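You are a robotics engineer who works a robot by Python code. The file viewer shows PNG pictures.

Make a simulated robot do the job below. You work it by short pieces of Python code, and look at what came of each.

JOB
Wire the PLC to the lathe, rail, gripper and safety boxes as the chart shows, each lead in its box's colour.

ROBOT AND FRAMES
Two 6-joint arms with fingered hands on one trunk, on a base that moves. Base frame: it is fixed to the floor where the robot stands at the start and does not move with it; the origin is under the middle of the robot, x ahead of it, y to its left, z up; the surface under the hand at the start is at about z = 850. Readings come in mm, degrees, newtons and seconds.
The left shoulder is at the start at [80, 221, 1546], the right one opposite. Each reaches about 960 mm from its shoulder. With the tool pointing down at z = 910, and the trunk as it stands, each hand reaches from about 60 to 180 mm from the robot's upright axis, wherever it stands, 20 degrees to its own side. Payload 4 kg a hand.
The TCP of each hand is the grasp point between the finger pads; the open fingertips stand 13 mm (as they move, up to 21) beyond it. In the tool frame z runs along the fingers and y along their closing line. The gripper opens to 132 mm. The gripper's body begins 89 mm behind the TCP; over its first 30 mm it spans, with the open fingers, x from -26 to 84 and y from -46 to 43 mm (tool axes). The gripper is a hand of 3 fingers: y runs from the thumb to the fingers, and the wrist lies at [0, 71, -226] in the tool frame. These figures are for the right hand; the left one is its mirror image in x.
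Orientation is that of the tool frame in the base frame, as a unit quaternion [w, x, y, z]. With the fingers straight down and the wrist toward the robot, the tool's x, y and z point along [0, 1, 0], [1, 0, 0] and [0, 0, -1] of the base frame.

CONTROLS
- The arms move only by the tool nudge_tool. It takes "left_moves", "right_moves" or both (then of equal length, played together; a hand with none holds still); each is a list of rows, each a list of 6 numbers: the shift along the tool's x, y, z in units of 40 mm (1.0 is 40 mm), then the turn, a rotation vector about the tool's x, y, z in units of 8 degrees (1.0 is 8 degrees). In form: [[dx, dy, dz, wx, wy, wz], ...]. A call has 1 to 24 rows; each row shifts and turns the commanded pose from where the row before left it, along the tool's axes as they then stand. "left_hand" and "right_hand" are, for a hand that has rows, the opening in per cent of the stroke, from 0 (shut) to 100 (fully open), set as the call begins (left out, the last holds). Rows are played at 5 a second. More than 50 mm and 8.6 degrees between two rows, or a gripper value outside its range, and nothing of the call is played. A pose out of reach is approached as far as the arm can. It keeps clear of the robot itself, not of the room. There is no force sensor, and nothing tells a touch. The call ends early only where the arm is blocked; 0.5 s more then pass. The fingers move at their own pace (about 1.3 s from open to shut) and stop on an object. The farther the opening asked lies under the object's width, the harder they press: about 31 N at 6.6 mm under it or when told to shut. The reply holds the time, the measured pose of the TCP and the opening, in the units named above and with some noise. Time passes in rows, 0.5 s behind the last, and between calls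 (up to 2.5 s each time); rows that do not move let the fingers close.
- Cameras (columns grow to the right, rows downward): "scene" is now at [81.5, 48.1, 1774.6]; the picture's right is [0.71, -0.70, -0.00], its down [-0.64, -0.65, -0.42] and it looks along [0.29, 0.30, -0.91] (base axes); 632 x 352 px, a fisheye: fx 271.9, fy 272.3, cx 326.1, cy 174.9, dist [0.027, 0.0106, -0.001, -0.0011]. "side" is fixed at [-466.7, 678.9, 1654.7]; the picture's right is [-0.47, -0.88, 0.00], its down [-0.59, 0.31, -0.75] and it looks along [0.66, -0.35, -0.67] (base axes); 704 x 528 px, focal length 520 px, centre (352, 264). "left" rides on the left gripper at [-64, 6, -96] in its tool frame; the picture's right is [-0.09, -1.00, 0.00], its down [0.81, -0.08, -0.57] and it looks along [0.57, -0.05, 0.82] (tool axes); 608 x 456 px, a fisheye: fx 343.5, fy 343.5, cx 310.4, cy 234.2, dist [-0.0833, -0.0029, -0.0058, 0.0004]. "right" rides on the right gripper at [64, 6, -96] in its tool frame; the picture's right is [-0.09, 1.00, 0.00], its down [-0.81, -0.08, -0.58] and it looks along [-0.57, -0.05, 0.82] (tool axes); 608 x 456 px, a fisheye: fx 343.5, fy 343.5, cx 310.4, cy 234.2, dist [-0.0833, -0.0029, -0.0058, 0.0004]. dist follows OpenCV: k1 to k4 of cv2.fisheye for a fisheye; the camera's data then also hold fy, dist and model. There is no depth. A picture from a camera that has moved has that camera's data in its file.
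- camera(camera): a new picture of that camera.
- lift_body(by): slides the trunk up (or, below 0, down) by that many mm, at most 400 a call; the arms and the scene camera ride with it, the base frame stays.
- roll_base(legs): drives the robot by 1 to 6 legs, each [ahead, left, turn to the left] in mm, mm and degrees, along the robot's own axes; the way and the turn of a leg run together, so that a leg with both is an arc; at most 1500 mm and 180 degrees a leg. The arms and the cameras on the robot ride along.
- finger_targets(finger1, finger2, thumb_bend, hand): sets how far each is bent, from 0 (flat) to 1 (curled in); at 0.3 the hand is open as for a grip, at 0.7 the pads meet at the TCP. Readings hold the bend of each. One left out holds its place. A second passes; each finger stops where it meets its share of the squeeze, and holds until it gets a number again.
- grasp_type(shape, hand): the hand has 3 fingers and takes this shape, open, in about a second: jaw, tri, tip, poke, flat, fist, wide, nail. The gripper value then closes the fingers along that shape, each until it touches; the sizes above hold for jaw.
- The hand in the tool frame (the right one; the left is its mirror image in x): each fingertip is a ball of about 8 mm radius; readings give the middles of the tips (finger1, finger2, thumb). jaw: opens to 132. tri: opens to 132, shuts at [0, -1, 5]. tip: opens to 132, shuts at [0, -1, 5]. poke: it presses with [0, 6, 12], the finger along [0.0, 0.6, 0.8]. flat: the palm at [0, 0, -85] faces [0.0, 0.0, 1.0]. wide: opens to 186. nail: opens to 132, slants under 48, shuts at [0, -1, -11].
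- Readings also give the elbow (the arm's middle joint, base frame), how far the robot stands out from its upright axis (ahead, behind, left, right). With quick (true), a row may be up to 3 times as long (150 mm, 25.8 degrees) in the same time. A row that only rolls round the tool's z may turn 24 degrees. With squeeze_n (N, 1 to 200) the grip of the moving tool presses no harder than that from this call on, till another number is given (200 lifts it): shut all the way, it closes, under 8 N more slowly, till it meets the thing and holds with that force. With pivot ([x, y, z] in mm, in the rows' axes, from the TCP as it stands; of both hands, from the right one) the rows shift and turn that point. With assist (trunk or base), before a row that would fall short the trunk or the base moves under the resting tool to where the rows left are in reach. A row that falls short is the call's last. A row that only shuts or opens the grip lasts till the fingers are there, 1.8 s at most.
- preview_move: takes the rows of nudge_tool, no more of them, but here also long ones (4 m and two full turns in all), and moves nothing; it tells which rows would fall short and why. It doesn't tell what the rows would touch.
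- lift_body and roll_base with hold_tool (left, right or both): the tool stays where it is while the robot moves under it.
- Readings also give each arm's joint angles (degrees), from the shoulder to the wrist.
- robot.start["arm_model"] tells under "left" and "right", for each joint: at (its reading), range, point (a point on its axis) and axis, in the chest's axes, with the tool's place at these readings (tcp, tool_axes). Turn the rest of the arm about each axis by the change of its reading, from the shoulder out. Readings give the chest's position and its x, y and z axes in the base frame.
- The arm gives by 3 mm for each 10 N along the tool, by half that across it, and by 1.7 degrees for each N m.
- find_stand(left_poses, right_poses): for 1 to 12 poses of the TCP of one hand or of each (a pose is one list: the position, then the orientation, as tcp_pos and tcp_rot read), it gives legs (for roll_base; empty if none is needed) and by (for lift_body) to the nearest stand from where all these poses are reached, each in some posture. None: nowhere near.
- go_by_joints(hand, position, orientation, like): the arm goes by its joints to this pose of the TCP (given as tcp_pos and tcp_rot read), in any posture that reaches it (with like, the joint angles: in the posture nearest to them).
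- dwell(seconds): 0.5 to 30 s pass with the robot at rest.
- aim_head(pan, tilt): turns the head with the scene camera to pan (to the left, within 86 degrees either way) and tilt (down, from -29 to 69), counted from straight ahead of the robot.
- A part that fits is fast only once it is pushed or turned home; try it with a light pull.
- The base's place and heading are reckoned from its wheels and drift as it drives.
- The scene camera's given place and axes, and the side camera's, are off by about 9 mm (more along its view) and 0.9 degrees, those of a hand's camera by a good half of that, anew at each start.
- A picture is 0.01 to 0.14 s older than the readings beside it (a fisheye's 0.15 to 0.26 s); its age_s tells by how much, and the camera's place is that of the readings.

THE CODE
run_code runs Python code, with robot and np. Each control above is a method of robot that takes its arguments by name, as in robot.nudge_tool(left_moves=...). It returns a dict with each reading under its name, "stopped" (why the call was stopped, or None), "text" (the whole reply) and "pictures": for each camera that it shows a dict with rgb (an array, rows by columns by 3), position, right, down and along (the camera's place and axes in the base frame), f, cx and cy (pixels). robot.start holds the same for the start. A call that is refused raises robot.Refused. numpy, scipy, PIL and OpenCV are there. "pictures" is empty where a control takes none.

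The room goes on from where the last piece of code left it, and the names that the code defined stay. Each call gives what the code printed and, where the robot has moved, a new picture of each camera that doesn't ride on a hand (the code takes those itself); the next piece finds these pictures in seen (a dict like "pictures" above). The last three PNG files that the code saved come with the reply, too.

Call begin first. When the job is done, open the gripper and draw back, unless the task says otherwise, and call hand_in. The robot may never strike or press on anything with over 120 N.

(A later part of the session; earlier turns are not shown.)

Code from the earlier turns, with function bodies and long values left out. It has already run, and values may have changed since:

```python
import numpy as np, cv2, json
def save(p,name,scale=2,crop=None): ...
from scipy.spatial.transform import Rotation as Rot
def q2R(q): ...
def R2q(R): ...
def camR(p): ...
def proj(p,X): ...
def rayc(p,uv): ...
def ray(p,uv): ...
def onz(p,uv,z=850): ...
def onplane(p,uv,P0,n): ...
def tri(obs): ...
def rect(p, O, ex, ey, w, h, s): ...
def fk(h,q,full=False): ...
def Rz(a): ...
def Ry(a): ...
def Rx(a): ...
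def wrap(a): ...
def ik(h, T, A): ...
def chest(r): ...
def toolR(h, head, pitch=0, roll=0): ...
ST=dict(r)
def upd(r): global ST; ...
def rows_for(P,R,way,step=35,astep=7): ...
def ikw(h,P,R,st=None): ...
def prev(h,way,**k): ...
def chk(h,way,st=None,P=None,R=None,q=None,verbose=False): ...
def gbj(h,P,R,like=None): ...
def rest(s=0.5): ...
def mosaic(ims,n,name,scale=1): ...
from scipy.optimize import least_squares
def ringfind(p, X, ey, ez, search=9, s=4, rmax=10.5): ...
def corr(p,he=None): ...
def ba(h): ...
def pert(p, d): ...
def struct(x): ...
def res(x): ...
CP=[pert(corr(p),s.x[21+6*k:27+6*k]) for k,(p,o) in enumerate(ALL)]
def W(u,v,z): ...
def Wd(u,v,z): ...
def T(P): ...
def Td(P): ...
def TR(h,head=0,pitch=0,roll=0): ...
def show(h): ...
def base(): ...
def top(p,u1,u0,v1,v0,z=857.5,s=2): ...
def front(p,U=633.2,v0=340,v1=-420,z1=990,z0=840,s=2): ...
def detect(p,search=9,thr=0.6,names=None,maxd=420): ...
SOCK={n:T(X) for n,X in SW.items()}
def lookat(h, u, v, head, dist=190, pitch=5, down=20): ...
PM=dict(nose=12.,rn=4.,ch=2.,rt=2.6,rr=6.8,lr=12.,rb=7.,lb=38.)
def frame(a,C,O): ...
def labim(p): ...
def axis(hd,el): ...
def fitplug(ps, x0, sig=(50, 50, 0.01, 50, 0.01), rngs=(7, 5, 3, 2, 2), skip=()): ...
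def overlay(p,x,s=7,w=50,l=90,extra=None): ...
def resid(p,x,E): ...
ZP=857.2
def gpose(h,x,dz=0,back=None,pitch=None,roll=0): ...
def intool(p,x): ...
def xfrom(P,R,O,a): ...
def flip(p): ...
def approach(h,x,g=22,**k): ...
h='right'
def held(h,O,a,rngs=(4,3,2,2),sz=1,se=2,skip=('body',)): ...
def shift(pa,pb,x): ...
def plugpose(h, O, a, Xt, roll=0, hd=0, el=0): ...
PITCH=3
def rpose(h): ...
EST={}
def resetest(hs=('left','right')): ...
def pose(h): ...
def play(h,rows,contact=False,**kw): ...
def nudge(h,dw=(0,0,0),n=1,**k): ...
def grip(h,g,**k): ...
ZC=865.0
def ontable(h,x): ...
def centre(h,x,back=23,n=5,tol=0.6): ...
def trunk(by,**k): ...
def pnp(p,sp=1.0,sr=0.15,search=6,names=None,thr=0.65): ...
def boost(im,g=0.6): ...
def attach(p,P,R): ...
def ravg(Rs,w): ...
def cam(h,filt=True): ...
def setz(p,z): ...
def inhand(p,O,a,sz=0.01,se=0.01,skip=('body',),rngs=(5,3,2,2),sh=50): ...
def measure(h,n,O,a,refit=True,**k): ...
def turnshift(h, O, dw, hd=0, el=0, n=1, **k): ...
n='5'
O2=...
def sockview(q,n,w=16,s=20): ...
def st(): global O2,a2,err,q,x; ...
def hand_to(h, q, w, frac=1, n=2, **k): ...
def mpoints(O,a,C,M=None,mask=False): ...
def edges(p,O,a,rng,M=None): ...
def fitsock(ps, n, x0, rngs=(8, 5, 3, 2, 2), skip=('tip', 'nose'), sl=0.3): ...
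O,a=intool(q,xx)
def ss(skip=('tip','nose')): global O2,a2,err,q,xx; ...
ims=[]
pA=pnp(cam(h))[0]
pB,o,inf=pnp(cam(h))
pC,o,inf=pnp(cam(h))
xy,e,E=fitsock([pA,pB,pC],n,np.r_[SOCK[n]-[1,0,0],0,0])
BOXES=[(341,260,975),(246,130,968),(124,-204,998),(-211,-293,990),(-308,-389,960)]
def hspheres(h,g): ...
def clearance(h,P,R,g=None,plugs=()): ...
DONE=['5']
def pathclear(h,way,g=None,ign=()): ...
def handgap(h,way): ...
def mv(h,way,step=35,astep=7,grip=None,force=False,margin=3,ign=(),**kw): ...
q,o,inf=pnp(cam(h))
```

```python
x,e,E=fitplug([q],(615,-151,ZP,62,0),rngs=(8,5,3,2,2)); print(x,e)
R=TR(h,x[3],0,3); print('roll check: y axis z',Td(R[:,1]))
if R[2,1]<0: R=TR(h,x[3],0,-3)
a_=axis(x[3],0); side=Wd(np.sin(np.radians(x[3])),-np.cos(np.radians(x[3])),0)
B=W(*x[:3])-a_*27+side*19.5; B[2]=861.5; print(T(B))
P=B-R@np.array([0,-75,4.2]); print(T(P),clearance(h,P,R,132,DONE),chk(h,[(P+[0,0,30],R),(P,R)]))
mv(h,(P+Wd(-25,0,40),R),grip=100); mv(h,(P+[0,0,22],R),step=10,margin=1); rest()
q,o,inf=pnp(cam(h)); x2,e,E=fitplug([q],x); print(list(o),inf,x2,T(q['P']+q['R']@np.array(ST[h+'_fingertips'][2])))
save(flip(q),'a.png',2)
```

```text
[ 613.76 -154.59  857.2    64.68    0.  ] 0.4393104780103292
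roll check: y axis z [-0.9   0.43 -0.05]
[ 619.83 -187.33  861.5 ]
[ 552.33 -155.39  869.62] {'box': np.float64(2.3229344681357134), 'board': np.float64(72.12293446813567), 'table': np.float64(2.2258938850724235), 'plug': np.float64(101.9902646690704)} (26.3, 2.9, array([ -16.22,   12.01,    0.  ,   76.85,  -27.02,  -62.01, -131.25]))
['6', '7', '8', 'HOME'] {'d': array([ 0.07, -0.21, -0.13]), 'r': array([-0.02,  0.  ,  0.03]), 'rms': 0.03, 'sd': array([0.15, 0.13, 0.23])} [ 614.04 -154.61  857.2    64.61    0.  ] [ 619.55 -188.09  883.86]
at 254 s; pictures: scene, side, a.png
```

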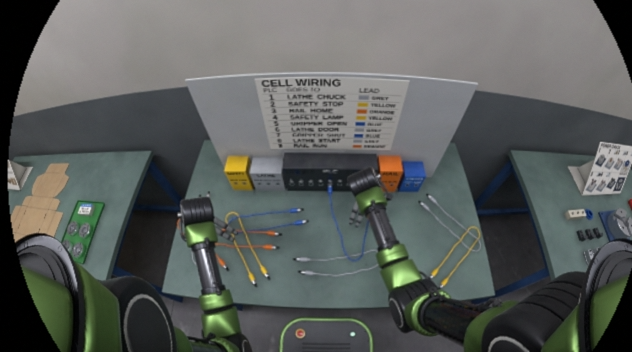

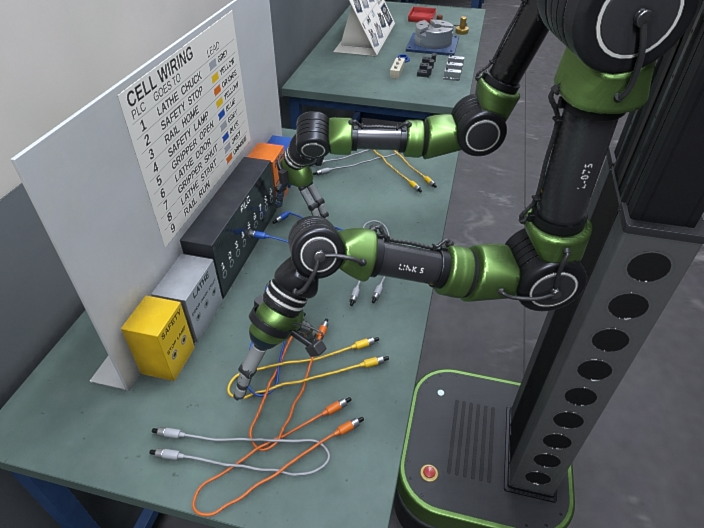

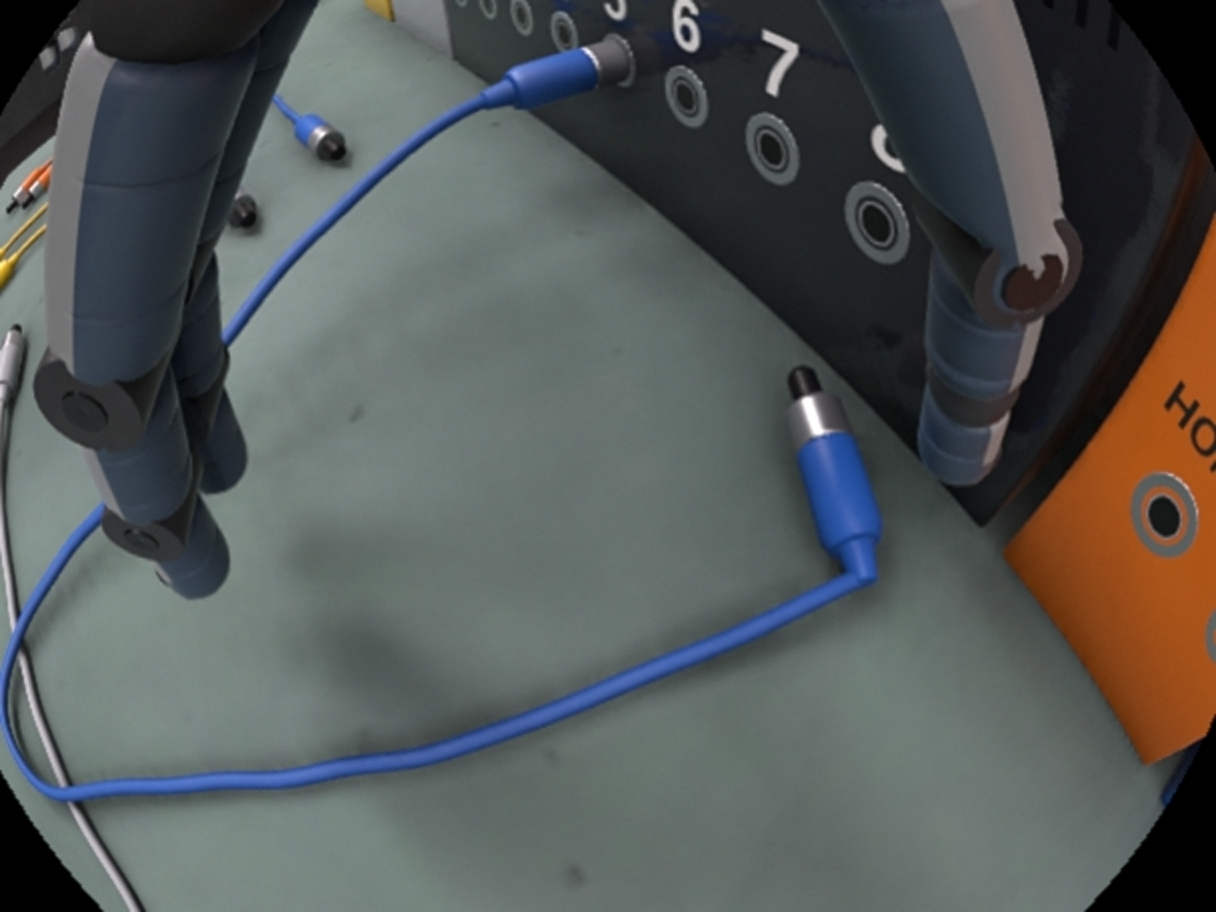

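```python
nudge(h,(0,0,-22),n=4); print(Td(EST[h]['last']))
nudge(h,(-28,6,0),n=10); rest(); qa=cam(h)
nudge(h,(-28,6,0),n=10); rest(); qb=cam(h)
nudge(h,(3,0,0)); nudge(h,(0,0,50),n=4); rest(); q=cam(h)
mosaic([flip(qa),flip(qb)],2,'b.png',1.2); save(top(q,640,380,0,-400,s=3.5),'a.png',1)
```

```text
[-0.28 -1.71  0.29]
at 264 s; pictures: scene, side, b.png, a.png
```

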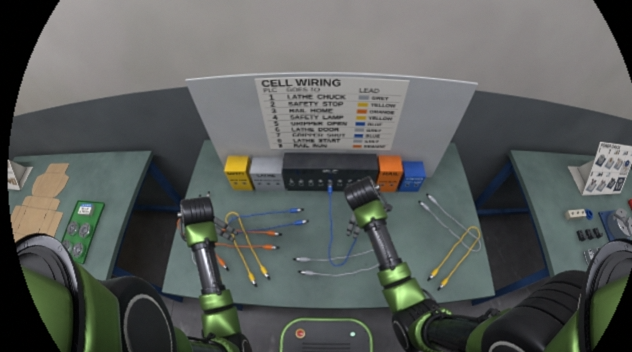

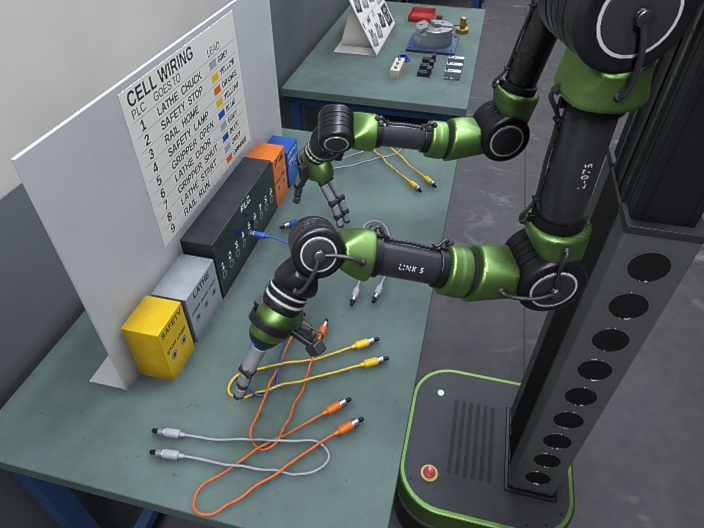

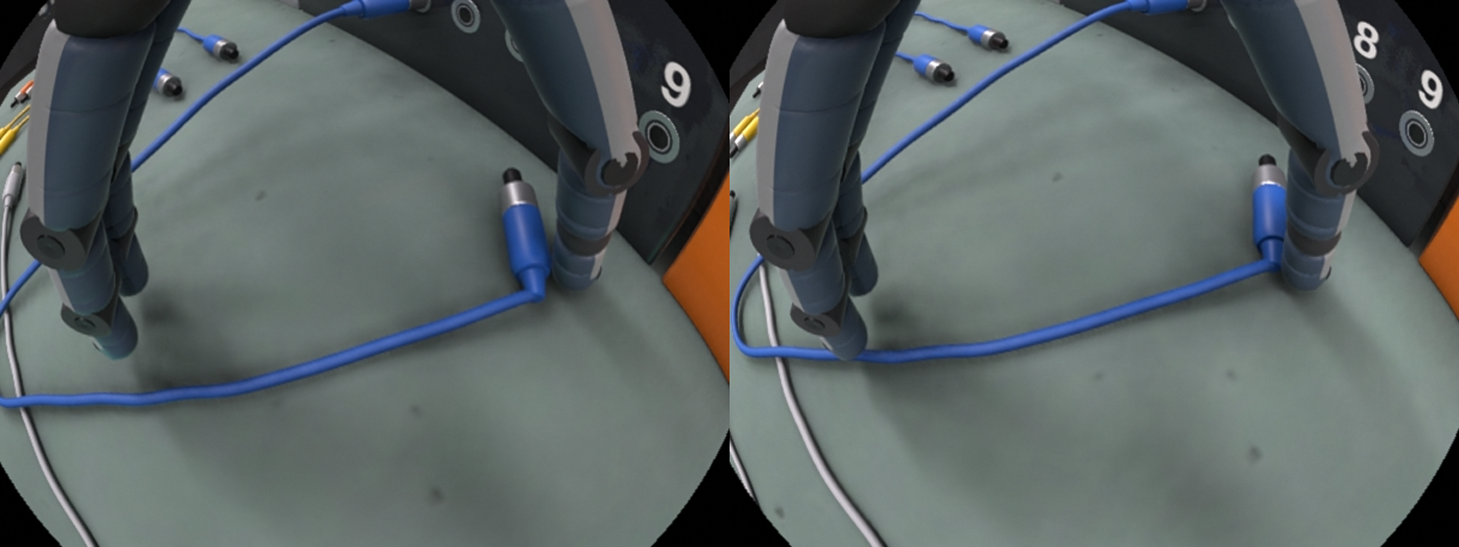

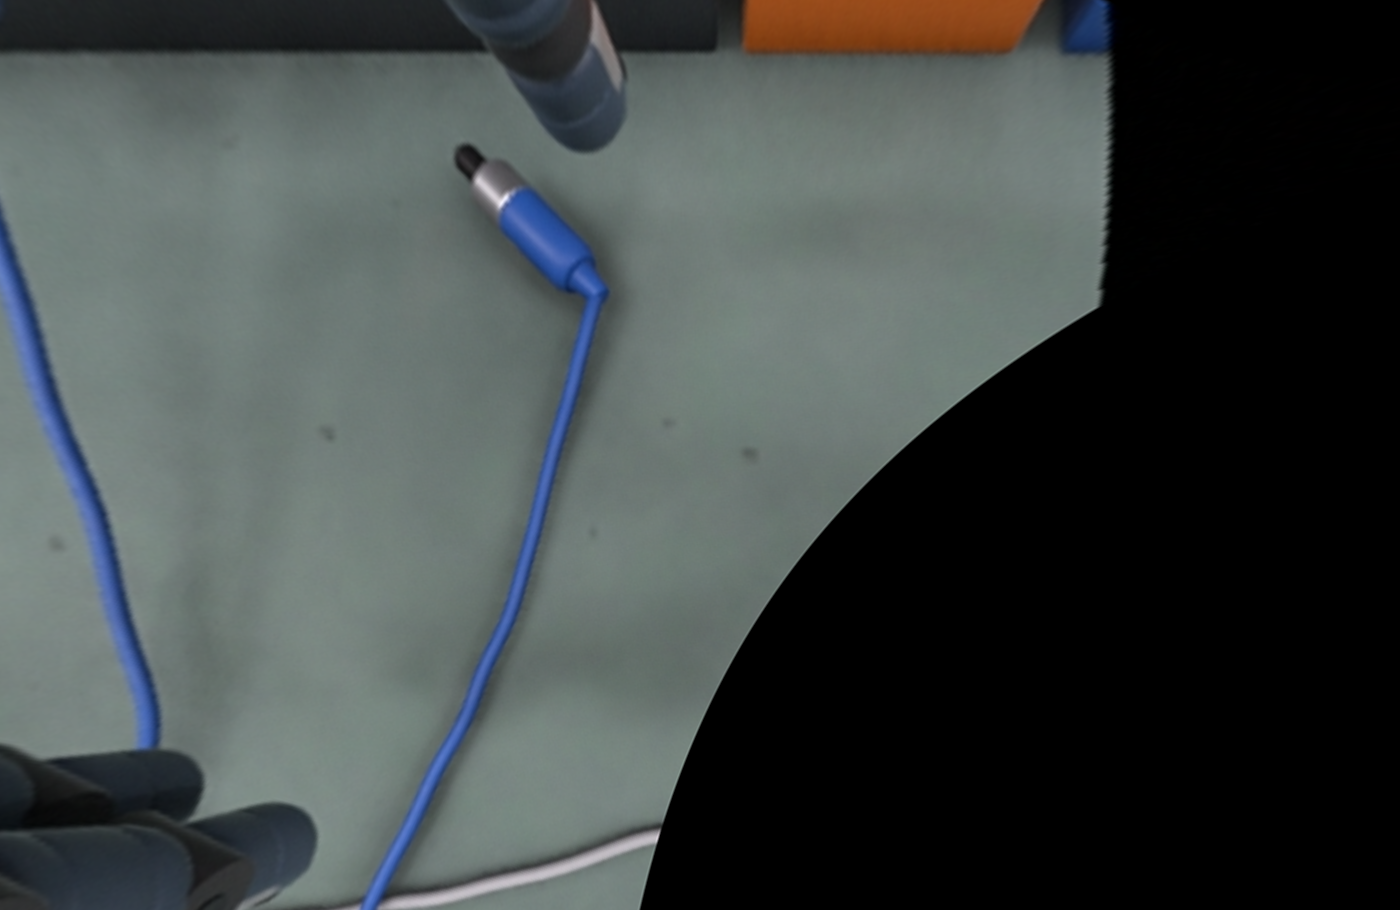

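```python
PM.update(s2=-36.9,r2=5.0,s3=-45.8,r3=2.9)
SK=('neck','end','relief')
def ontable(h,x):
    p=setz(cam(h,False),ZC); x,e,E=fitplug([p],x,rngs=(5,3,2,2),skip=SK); O,a=intool(p,x); p['res']=resid(p,x,E[0]); return p,x,O,a,e
def hover(h,x,g=20,dzs=(30,7),via=None):
    x=np.array(x,float); ims=[]
    for i,dz in enumerate(dzs):
        mv(h,(via or [])*(i==0)+[gpose(h,x,dz)],grip=g if i==0 else None,step=25 if i==0 else 12,margin=1); rest(); p=cam(h)
        x,e,E=fitplug([p],x,rngs=(9,6,3,2,2) if i==0 else (5,3,2,2),skip=SK); print('dz',dz,x,round(e,2)); ims.append(overlay(p,x))
    return x,p,ims
def take(h,x,back=22.3,lift=True):
    P,R=gpose(h,x,0,back=back); P[2]=864.0
    mv(h,(P,R),step=4,contact=True,margin=0); rest()
    p,x,O,a=centre(h,x,back=back); print(p['res'])
    nudge(h,(0,0,-1),contact=True); grip(h,0,squeeze_n=10); rest()
    p1=setz(cam(h,False),ZC-0.3); x1,e,E=fitplug([p1],x,rngs=(5,3,2,2),skip=('body',)+SK); O,a=intool(p1,x1); print('held',O,a,round(e,2),ST[h+'_grip_width'],resid(p1,x1,E[0]))
    if not lift: return O,a,[overlay(p,x),overlay(p1,x1)]
    nudge(h,(0,0,26),n=4); rest(); p2=cam(h); O,a,x2,e=inhand(p2,O,a,skip=('body',)+SK); print('lifted',O,a,round(e,2),ST[h+'_grip_width'])
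    return O,a,[overlay(p,x),overlay(p1,x1),overlay(p2,x2)]
x,e,E=fitplug([q],(591,-138,ZP,46,0),rngs=(8,5,3,2,2),skip=SK); print(x,e)
grip(h,20)
x,p,ims=hover(h,x); O,a,im2=take(h,x); mosaic(ims+im2,5,'a.png')
```

```text
[ 587.7  -140.13  857.2    44.3     0.  ] 0.17613410740667498
dz 30 [ 587.98 -139.74  857.2    44.45   -0.  ] 0.24
dz 7 [ 588.38 -139.33  857.2    44.29   -0.  ] 0.38
 O [-22.42  -0.68   8.94] a [-1.   -0.    0.05] e 0.34 cmd [ 571.8 -154.8  864. ] read [ 570.39 -154.94  864.9 ]
{'body': 0.34, 'end': -0.79, 'front': -0.31, 'joint': 0.1, 'neck': -0.41, 'nose': -0.19, 'relief': -0.17, 'ring': -0.02, 'tip': -0.01}
held [-21.51  -0.82   8.6 ] [-1.   -0.03  0.05] 0.2 12.0 {'body': -0.79, 'end': 0.26, 'front': -0.3, 'joint': 0.03, 'neck': -0.77, 'nose': -0.23, 'relief': -0.82, 'ring': -0.26, 'tip': 0.06}
lifted [-22.    -1.1    8.62] [-1.   -0.06  0.05] 0.25 12.0
at 273 s; pictures: scene, side, a.png
```

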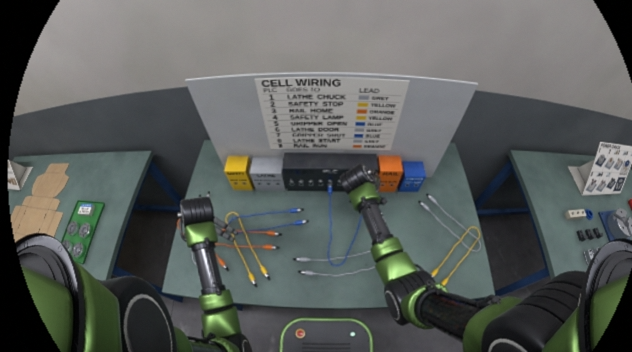

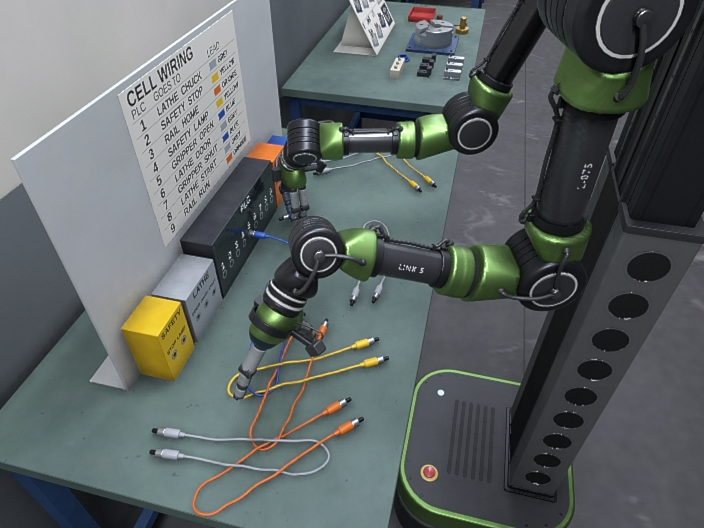

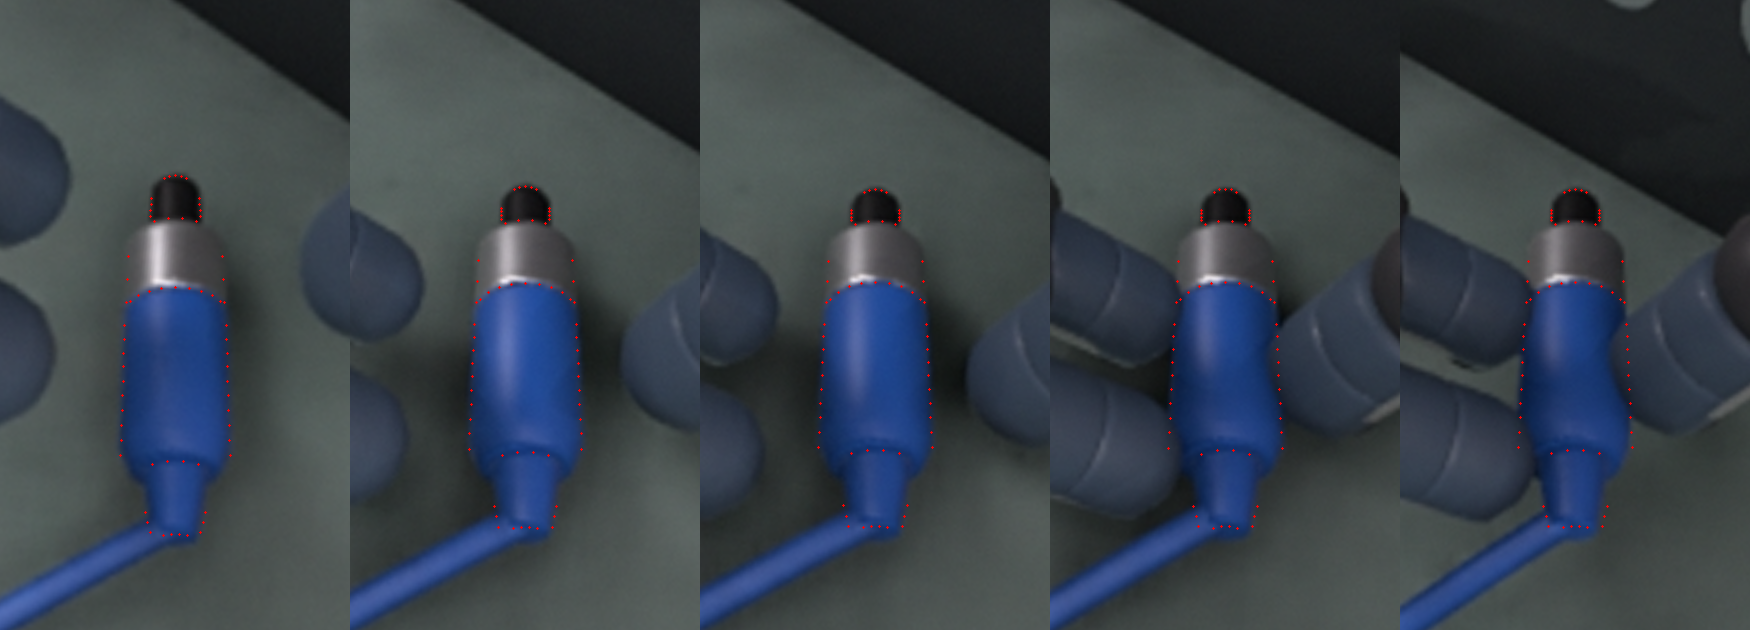

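```python
SKH=('body',)+SK
def measure(h,n,O,a,refit=True,**k):
    p=cam(h); q,o,inf=pnp(p,names=[m for m in SOCK if m not in DONE],**k)
    if refit: O,a,x,e=inhand(q,O,a,skip=SKH)
    else: x=xfrom(q['P'],q['R'],O,a); e=0
    err=x-np.r_[SOCK[n],0,0]
    print(n,'err',err,'O',O,'a',a[1:],'e %.2f'%e,list(o),inf and (inf['d'],inf['rms'],inf['sd']),'w',ST[h+'_grip_width'])
    return q,x,err,O,a
def crop(q):
    return boost(flip(q)[90:320,195:405])
def lineup(h,n,O,a,roll=0,zb=-0.5):
    ims=[]
    mv(h,plugpose(h,O,a,SOCK[n]-[42,0,0],roll),step=15,astep=5); rest()
    q,x,err,O,a=measure(h,n,O,a,search=9,sp=3); ims.append(crop(q))
    if abs(err[1])>8 or abs(err[2])>8 or ST[h+'_grip_width']<7: raise RuntimeError('off')
    turnshift(h,O,[-26-err[0],-err[1],zb-err[2]],-err[3],-err[4],n=3); rest()
    q,x,err,O,a=measure(h,n,O,a,sp=2); ims.append(crop(q))
    for i in range(3):
        turnshift(h,O,[-17-err[0],-err[1],zb-err[2]],-err[3]*(abs(err[3])>1),n=2); rest()
        q,x,err,O,a=measure(h,n,O,a,sp=2)
        if abs(err[1])<0.55 and abs(err[2]-zb)<0.55: break
    ims.append(crop(q)); return q,x,err,O,a,ims
def sockstate(h,n,O,a,skip=('tip','nose'),x0=None):
    rest(); q,o,inf=pnp(cam(h),names=[m for m in SOCK if m not in DONE and m!=n],sp=2)
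    xx,e,E=fitsock([q],n,xfrom(q['P'],q['R'],O,a) if x0 is None else x0,rngs=(6,4,3,2,2),skip=skip); err=xx-np.r_[SOCK[n],0,0]; O2,a2=intool(q,xx)
    c=xfrom(*pose(h),O,a); m=xfrom(q['P'],q['R'],O,a)
    print('plug',err,'e %.2f'%e,'O',O2,a2[1:],'w',ST[h+'_grip_width'],'| cmd',c[:3]-SOCK[n],'hand-cmd',m-c,len(o))
    return q,xx,err,O2,a2,m-c
n='OPEN'
mv(h,[plugpose(h,O,a,(570,-170,925),hd=30),plugpose(h,O,a,SOCK[n]+[-70,0,15])],step=20,astep=5)
q,x,err,O,a,ims=lineup(h,n,O,a)
mosaic(ims,4,'b.png',2)
```

```text
OPEN err [-42.53   0.33   0.16  -0.53  -0.04] O [-21.72  -1.05   8.61] a [-0.06  0.05] e 0.38 ['8', '9', 'OPEN', 'SHUT'] (array([-0.25, -0.08,  0.35]), 0.04, array([0.29, 0.13, 0.26])) w 11.5
OPEN err [-25.95  -0.36  -0.42  -0.44   0.32] O [-21.68  -1.16   8.61] a [-0.07  0.05] e 0.42 ['9', 'OPEN'] (array([-0.38, -0.43,  0.47]), 0.0, array([0.3 , 0.23, 0.32])) w 11.5
OPEN err [-16.68   0.32  -0.54  -0.42   0.34] O [-21.73  -1.17   8.61] a [-0.07  0.05] e 0.36 ['9'] (array([-0.09,  0.19,  0.2 ]), 0.0, array([0.55, 1.75, 0.98])) w 11.5
at 281 s; pictures: scene, side, b.png
```

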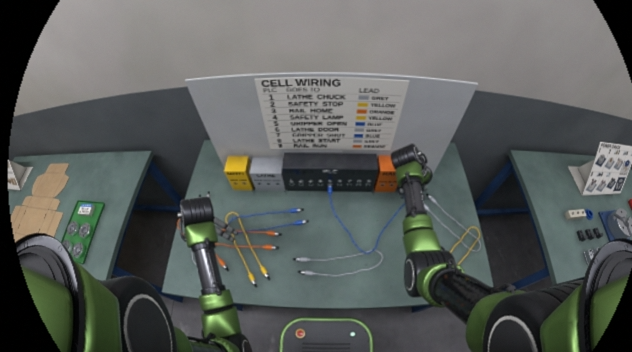

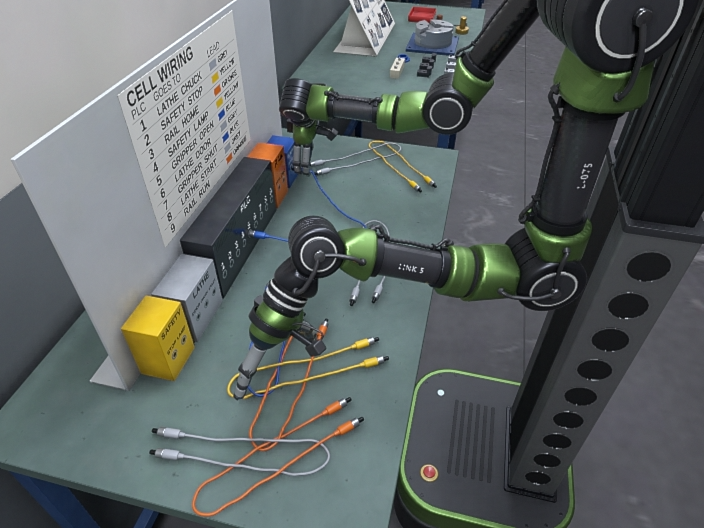

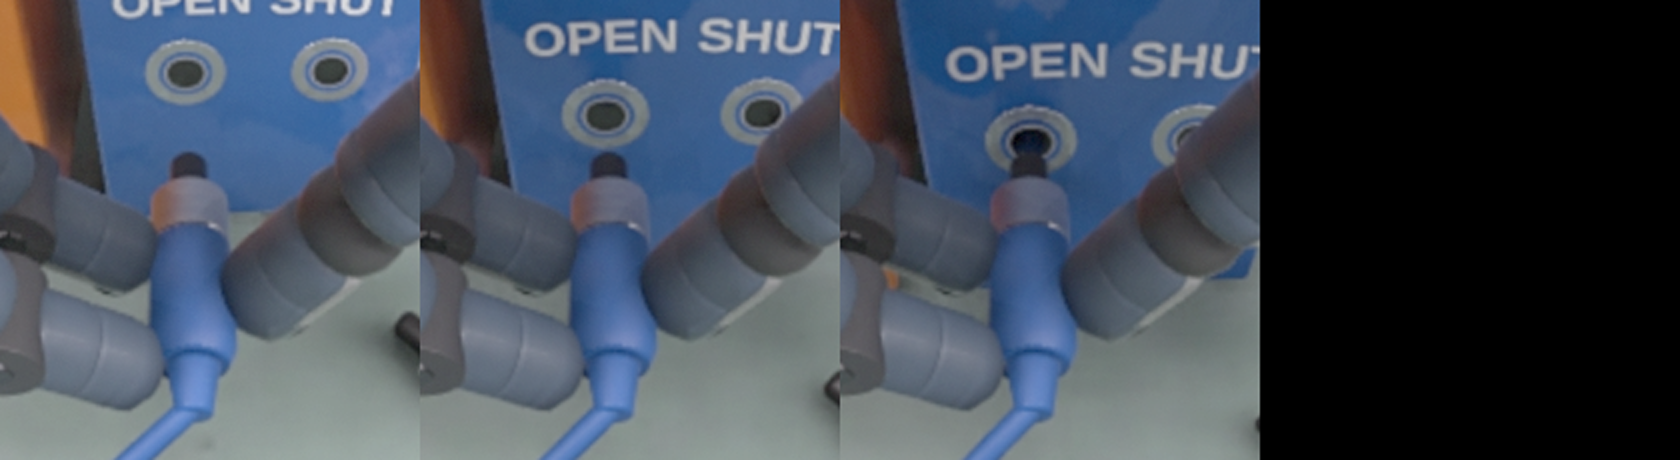

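```python
LS=4
def lpatch(p,X,w,hh):
    im=rect(p,W(X[0],X[1]+w/2,X[2]+hh/2),Wd(0,-1,0),Wd(0,0,-1),w,hh,LS).astype(np.float32); g=im.mean(2)
    return cv2.GaussianBlur(g,(0,0),1.2)-cv2.GaussianBlur(g,(0,0),10)
def lfind(p,L,search):
    X=L['X']; Tm=L['T']; hh,w=Tm.shape[0]/LS,Tm.shape[1]/LS
    B=lpatch(p,X,w+2*search,hh+2*search); m=cv2.matchTemplate(B,Tm,cv2.TM_CCOEFF_NORMED); j,i=np.unravel_index(m.argmax(),m.shape)
    if not(0<j<m.shape[0]-1 and 0<i<m.shape[1]-1): return None,0
    di=0.5*(m[j,i-1]-m[j,i+1])/(m[j,i-1]-2*m[j,i]+m[j,i+1]); dj=0.5*(m[j-1,i]-m[j+1,i])/(m[j-1,i]-2*m[j,i]+m[j+1,i])
    Y=X+np.array([0,-((i+di)/LS-search),-((j+dj)/LS-search)]); return proj(p,W(*Y)[None])[0],float(m[j,i])
LAB={}
spec={('t'+k):(np.array([633.6,SOCK[k][1],923 if k.isdigit() else 921.]),(18,22) if k.isdigit() else (30,14)) for k in SOCK}
spec.update(tSAFETY=(np.array([633.6,300.5,963]),(60,18)),tLATHE=(np.array([633.6,188,952]),(60,18)),tRAIL=(np.array([633.6,-252,974]),(56,22)),tGRIPPER=(np.array([633.6,-348,944]),(64,16)),tPLC=(np.array([633.6,-40,983]),(50,22)))
tiles=[]
for k,(X,(w,hh)) in spec.items():
    cand=[]
    for p in CP:
        uv=proj(p,np.array([W(*(X+[0,a_*w/2,b_*hh/2])) for a_ in(-1,1) for b_ in(-1,1)]))
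        if uv.min()<5 or uv[:,0].max()>603 or uv[:,1].max()>451: continue
        cand.append((p,lpatch(p,X,w+12,hh+12)[6*LS:-6*LS,6*LS:-6*LS],cv2.contourArea(uv[[0,1,3,2]].astype(np.float32))))
    A=np.array([c[1].ravel()/np.linalg.norm(c[1]) for c in cand]); C=A@A.T; sc=(C>0.75).sum(1)
    good=[i for i in range(len(cand)) if sc[i]>=max(2,0.6*sc.max())] or list(range(len(cand))); i=max(good,key=lambda i:cand[i][2])
    L=dict(X=X,T=cand[i][1].copy()); ob=[]
    for p,_,_ in cand:
        uv,s_=lfind(p,L,4)
        if s_>0.85: ob.append((p,uv))
    Y=T(tri(ob)[0]) if len(ob)>1 else X
    LAB[k]=L; print(k,len(ob),Y-X); tiles.append(np.repeat(np.clip(L['T']*2+128,0,255)[...,None],3,2))
mosaic(tiles,6,'a.png')
```

```text
tSTOP 5 [ 0.27  0.11 -0.19]
tLAMP 5 [ 0.09  0.05 -0.03]
tDOOR 10 [-0.16 -0.07  0.09]
tCHUCK 9 [-0.11 -0.04  0.04]
tSTART 8 [-0.14 -0.01  0.06]
t1 8 [-0.17  0.04  0.05]
t2 4 [-0.21 -0.02  0.05]
t3 5 [-0.26  0.04  0.05]
t4 7 [-0.23  0.17  0.17]
t5 12 [-0.25 -0.16  0.21]
t6 9 [-0.27 -0.11  0.03]
t7 5 [-0.21 -0.01 -0.  ]
t8 6 [-0.29 -0.04  0.06]
t9 9 [-0.28 -0.06  0.04]
tHOME 8 [-0.12  0.01  0.08]
tRUN 9 [-0.07  0.03  0.06]
tOPEN 8 [-0.05 -0.02 -0.04]
tSHUT 6 [-0.23 -0.02 -0.01]
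tSAFETY 6 [ 0.45  0.19 -0.26]
tLATHE 7 [ 0.14 -0.06 -0.08]
tRAIL 3 [-0.03  0.09  0.04]
tGRIPPER 5 [-0.15  0.01 -0.01]
tPLC 1 [0. 0. 0.]
at 281 s; pictures: a.png
```

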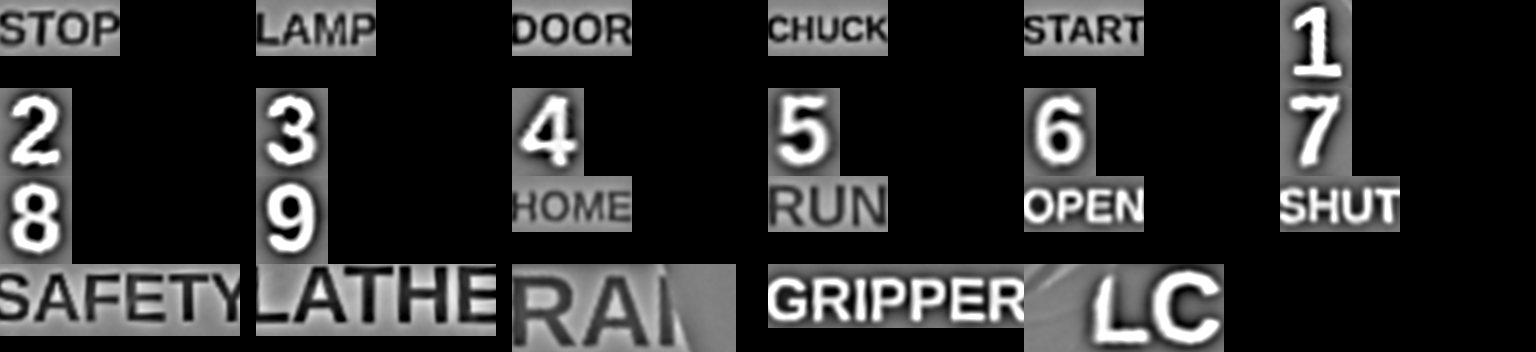

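```python
def sub(L,i0,i1):
    w=L['T'].shape[1]; return dict(X=L['X']+[0,-((i0+i1)/2-w/2)/LS,0],T=L['T'][:,i0:i1].copy())
for k in('tSAFETY','tLATHE','tGRIPPER'):
    L=LAB.pop(k); w=L['T'].shape[1]; LAB[k+'a']=sub(L,0,w//2); LAB[k+'b']=sub(L,w//2,w)
LAB['tRA']=sub(LAB.pop('tRAIL'),0,128); LAB.pop('tPLC')
for k,L in LAB.items():
    ob=[]
    for p in CP:
        uv=proj(p,W(*L['X'])[None])[0]
        if 20<uv[0]<588 and 20<uv[1]<436:
            uv,s_=lfind(p,L,4)
            if s_>0.85: ob.append((p,uv))
    if len(ob)>2: L['X']=T(tri(ob)[0])
def pnp(p,sp=1.0,sr=0.15,search=6,names=None,thr=0.65,maxd=330):
    o=detect(p,search=search,thr=thr,names=names or [m for m in SOCK if m not in DONE],maxd=maxd); X={k:SOCK[k] for k in o}
    for k,L in LAB.items():
        Xw=W(*L['X']); uv=proj(p,Xw[None])[0]
        if 20<uv[0]<588 and 20<uv[1]<436 and np.linalg.norm(Xw-p['position'])<maxd:
            uv,s_=lfind(p,L,search)
            if s_>0.82: o[k]=(uv,s_); X[k]=L['X']
    if not o: return p,o,None
    X=np.array([W(*X[k]) for k in o]); uv=np.array([v[0] for v in o.values()]); sg=np.array([0.3 if k[0]=='t' else 0.2 for k in o])[:,None]
    s=least_squares(lambda d:np.r_[((proj(pert(p,d),X)-uv)/sg).ravel(),d[:3]/sp,d[3:]/sr],np.zeros(6),loss='soft_l1')
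    q=attach(p,p['P']+s.x[:3],Rot.from_rotvec(np.radians(s.x[3:])).as_matrix()@p['R'])
    sd=np.sqrt(np.diag(np.linalg.inv(s.jac.T@s.jac)))
    return q,o,dict(d=Td(s.x[:3]),r=Td(s.x[3:]),rms=round(float(s.fun[:-6].std()*0.25),2),sd=sd[:3])
q,x,err,O,a=measure(h,n,O,a,sp=2); ims=[]
turnshift(h,O,[-13-err[0],-err[1],-0.5-err[2]],n=2,contact=True); rest(); q,x,err,O,a=measure(h,n,O,a,sp=2); free=xfrom(q['P'],q['R'],O,a)-xfrom(*pose(h),O,a); print('free',free)
for i in range(3):
    nudge(h,(2.5,0,0),n=2,contact=True); q,xx,err,O2,a2,d=sockstate(h,n,O,a,skip=('tip','nose','body','end','relief')); ims.append(crop(q))
mosaic(ims,4,'b.png',2); save(boost(overlay(q,xx,s=10)),'a.png',1)
```

```text
OPEN err [-16.41   0.69  -0.88  -0.45   0.33] O [-21.75  -1.15   8.61] a [-0.07  0.05] e 0.36 ['9', 'tOPEN', 'tSHUT', 'tGRIPPERa', 'tGRIPPERb'] (array([ 0.17,  0.53, -0.14]), 0.05, array([0.2 , 0.13, 0.16])) w 11.5
OPEN err [-13.78  -0.24  -0.61  -0.22   0.27] O [-21.63  -1.02   8.61] a [-0.07  0.05] e 0.36 ['9', 'tOPEN', 'tSHUT', 'tGRIPPERa', 'tGRIPPERb'] (array([-0.38, -0.16, -0.15]), 0.05, array([0.19, 0.13, 0.15])) w 11.5
free [-0.43  0.03  0.11  0.05  0.03]
plug [-15.99  -0.12   0.92   0.32  -3.87] e 0.24 O [-19.12  -0.85   6.73] [-0.06  0.12] w 11.5 | cmd [-10.85  -0.27  -0.71] hand-cmd [-2.52  0.16 -0.11  0.03 -0.13] 5
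plug [-16.17  -0.23   0.84   0.48  -3.49] e 0.25 O [-18.73  -0.97   6.31] [-0.05  0.11] w 11.5 | cmd [-8.35 -0.27 -0.71] hand-cmd [-4.82  0.19 -0.59 -0.02 -0.31] 5
plug [-5.42 -0.22  0.79  1.42 -8.07] e 0.14 O [-21.82  -0.35   7.02] [-0.04  0.2 ] w 0.0 | cmd [-5.85 -0.27 -0.71] hand-cmd [ 0.37 -0.62 -0.09  0.01  0.06] 3
at 286 s; pictures: scene, side, b.png, a.png
```

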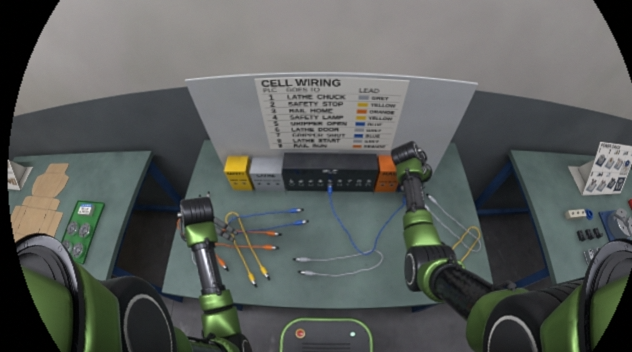

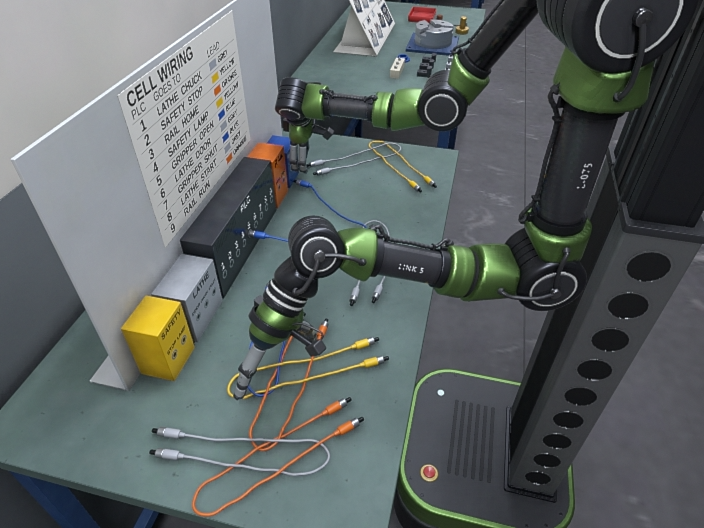

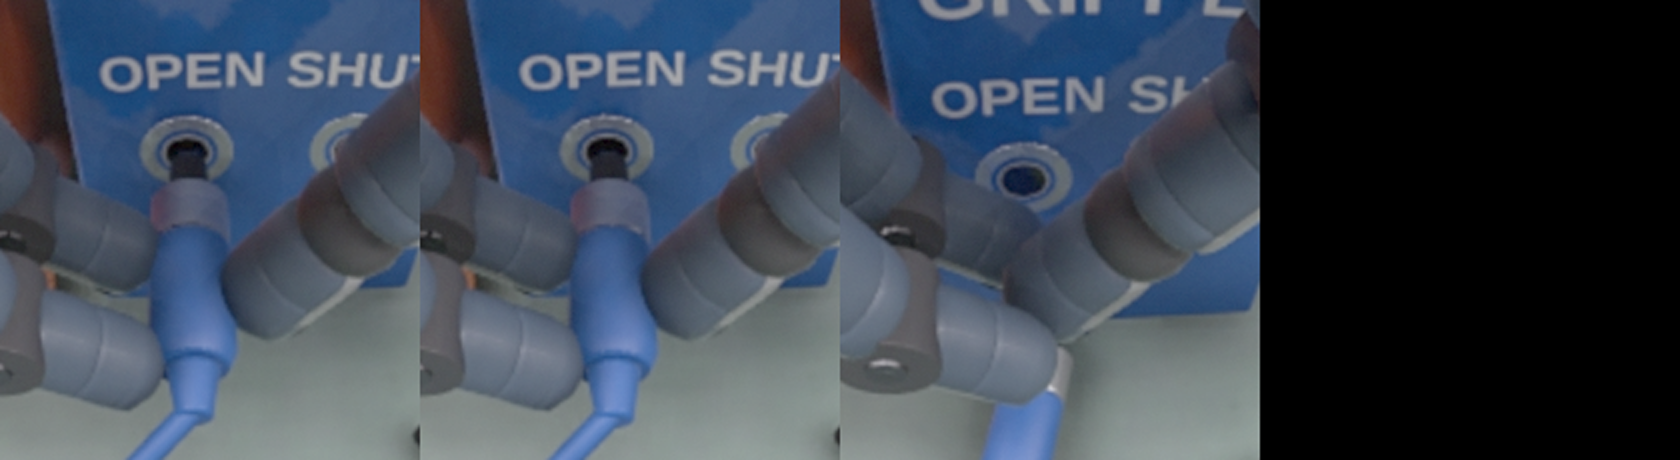

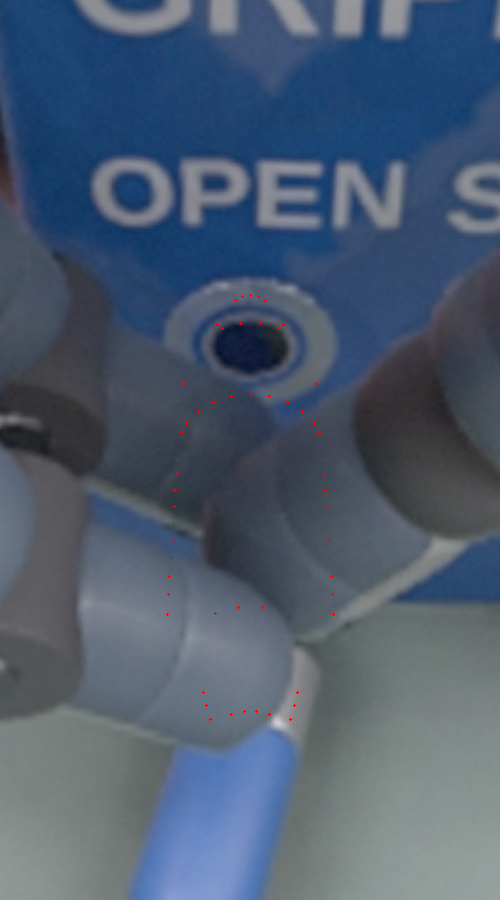

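```python
ZP=856.6; ZC=865.2
nudge(h,(-45,0,35),n=4); grip(h,50); rest(); q,o,inf=pnp(cam(h)); print(list(o),inf)
save(top(q,640,440,-220,-480,z=ZP,s=5),'a.png',1)
```

```text
['7', 'RUN', 'OPEN', 'SHUT', 'tRUN', 'tOPEN', 'tSHUT', 'tGRIPPERa', 'tGRIPPERb'] {'d': array([ 0.46, -0.14,  0.02]), 'r': array([ 0.02, -0.04, -0.  ]), 'rms': 0.11, 'sd': array([0.23, 0.15, 0.22])}
at 289 s; pictures: scene, side, a.png
```

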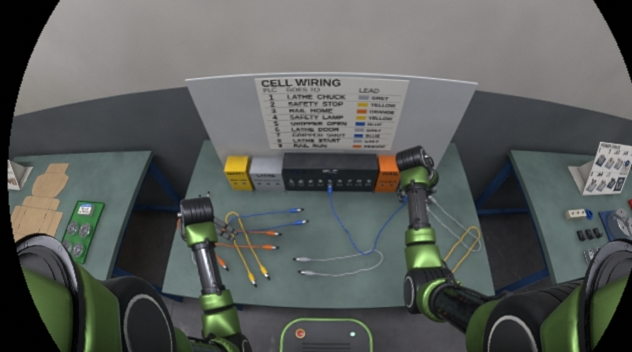

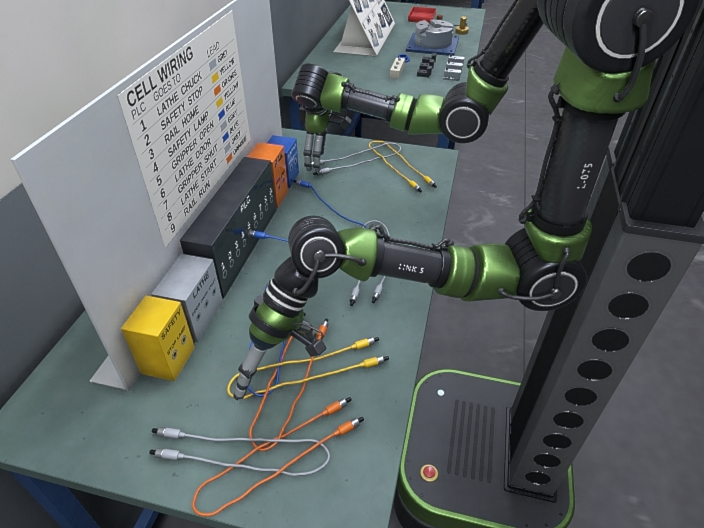

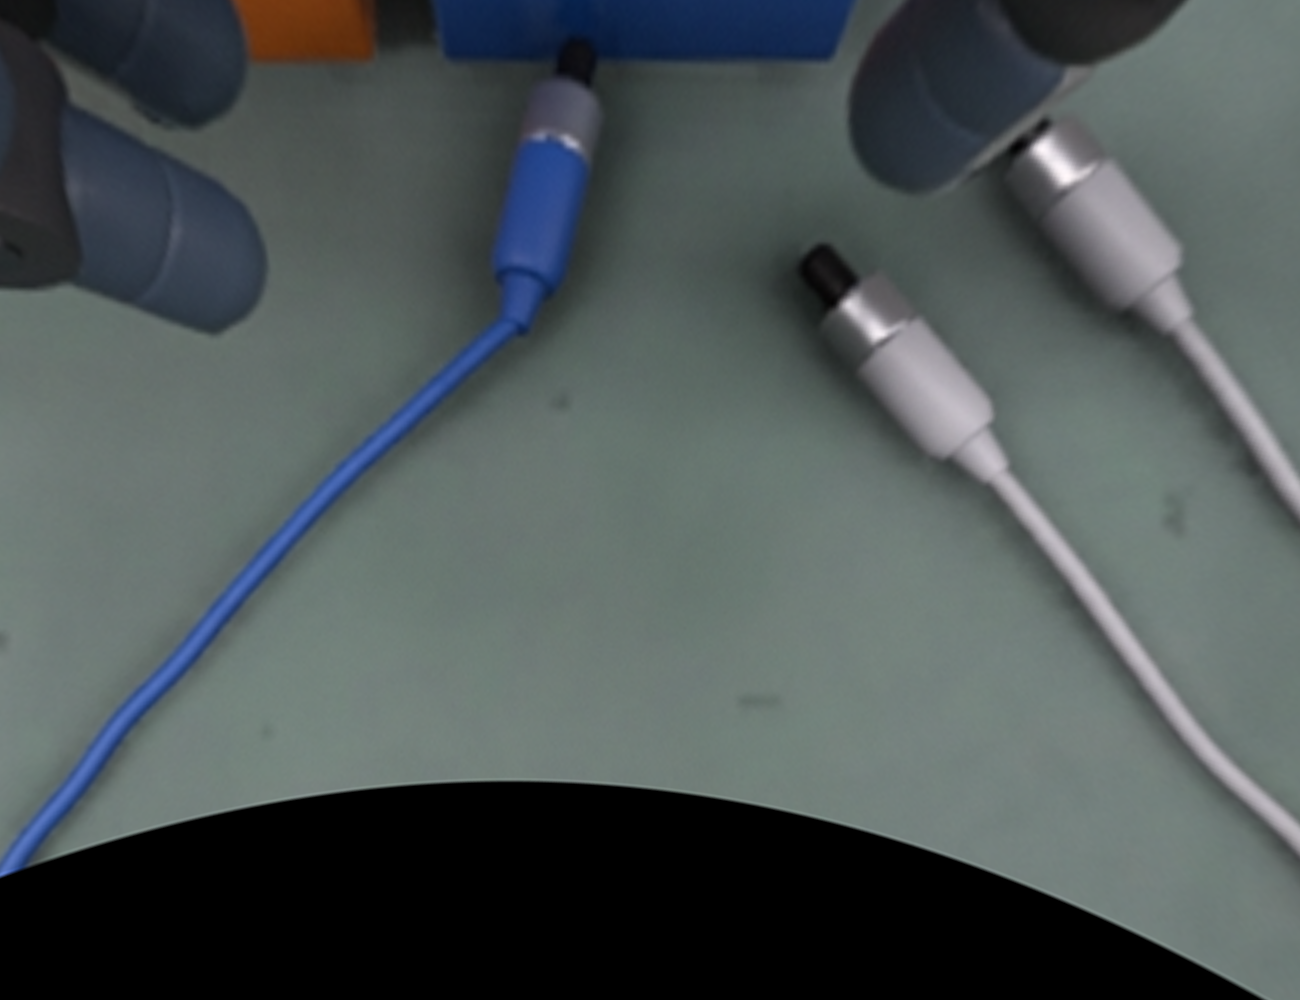

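```python
def gpose(h,x,dz=0,back=None,pitch=None,roll=0,dh=0):
    pitch=PITCH if pitch is None else pitch
    a=axis(x[3],x[4]); R=TR(h,x[3]+dh,pitch+x[4],roll)
    return (W(*x[:3])-a*(back or 22.3)+R[:,1]*0.5-(R[:,2]*8.3)+np.array([0,0,dz]),R)
def take(h,x,back=22.3,lift=True,dh=0):
    P,R=gpose(h,x,0,back=back,dh=dh); P[2]=864.0
    mv(h,(P,R),step=4,contact=True,margin=0); rest()
    p,x,O,a=centre(h,x,back=back,dh=dh); print(p['res'])
    nudge(h,(0,0,-1),contact=True); grip(h,0,squeeze_n=10); rest(); x=x+[0,0,0,dh,0]
    p1=setz(cam(h,False),ZC); x1,e,E=fitplug([p1],x,rngs=(7,5,3,2,2),skip=SKH); O,a=intool(p1,x1); print('held',O,a,round(e,2),ST[h+'_grip_width'])
    if not lift: return O,a,[overlay(p,x),overlay(p1,x1)]
    nudge(h,(0,0,26),n=4); rest(); p2=cam(h); O,a,x2,e=inhand(p2,O,a,skip=SKH); print('lifted',O,a,round(e,2),ST[h+'_grip_width'])
    return O,a,[overlay(p,x),overlay(p1,x1),overlay(p2,x2)]
def centre(h,x,back=22.3,n=5,tol=0.7,dh=0):
    for i in range(n):
        p,x,O,a,e=ontable(h,x); print(' O',O,'a',a,'e %.2f'%e,'cmd',T(pose(h)[0]),'read',T(rpose(h)[0]))
        c=O-a*back; dt=np.array([c[0],c[1]+0.3,0])
        if abs(dt[0])<tol and abs(dt[1])<1.3: break
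        if i==n-1: print('not centred'); break
        d=Td(p['R']@dt); d[2]=0; nudge(h,d*0.9,n=2,contact=True); rest()
    return p,x,O,a
def hover(h,x,g=20,dzs=(30,7),via=None,dh=0):
    x=np.array(x,float); ims=[]
    for i,dz in enumerate(dzs):
        mv(h,(via or [])*(i==0)+[gpose(h,x,dz,dh=dh)],grip=g if i==0 else None,step=25 if i==0 else 12,margin=1); rest(); p=cam(h)
        x,e,E=fitplug([p],x,rngs=(9,6,3,2,2) if i==0 else (5,3,2,2),skip=SK); print('dz',dz,x,round(e,2)); ims.append(overlay(p,x))
    return x,p,ims
x,e,E=fitplug([q],(621,-333,ZP,-12,0),rngs=(8,5,3,2,2),skip=SK); print(x,e)
for dh in(0,4,8): print(dh,clearance(h,*gpose(h,x,dh=dh),26,DONE),clearance(h,*gpose(h,x,30,dh=dh),26,DONE))
```

```text
[ 618.77 -333.24  856.6   -13.47    0.  ] 0.31227400978401354
0 {'box': np.float64(5.337179691440156), 'board': np.float64(31.19133679619597), 'table': np.float64(0.7675644650782942), 'plug': np.float64(210.46492455285534)} {'box': np.float64(5.337179691440156), 'board': np.float64(31.19133679619597), 'table': np.float64(30.767564465078294), 'plug': np.float64(224.6562171851478)}
4 {'box': np.float64(6.526772598834235), 'board': np.float64(36.25250190944985), 'table': np.float64(0.7675644650782942), 'plug': np.float64(210.34985312181698)} {'box': np.float64(8.319979540184363), 'board': np.float64(36.25250190944985), 'table': np.float64(30.767564465078294), 'plug': np.float64(225.07496465313275)}
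8 {'box': np.float64(6.005483417089259), 'board': np.float64(41.312045512301324), 'table': np.float64(0.7675644650782942), 'plug': np.float64(210.5359872462613)} {'box': np.float64(11.384625805354176), 'board': np.float64(41.312045512301324), 'table': np.float64(30.767564465078294), 'plug': np.float64(225.76661482047314)}
at 289 s; pictures: none, as the robot has not moved
```

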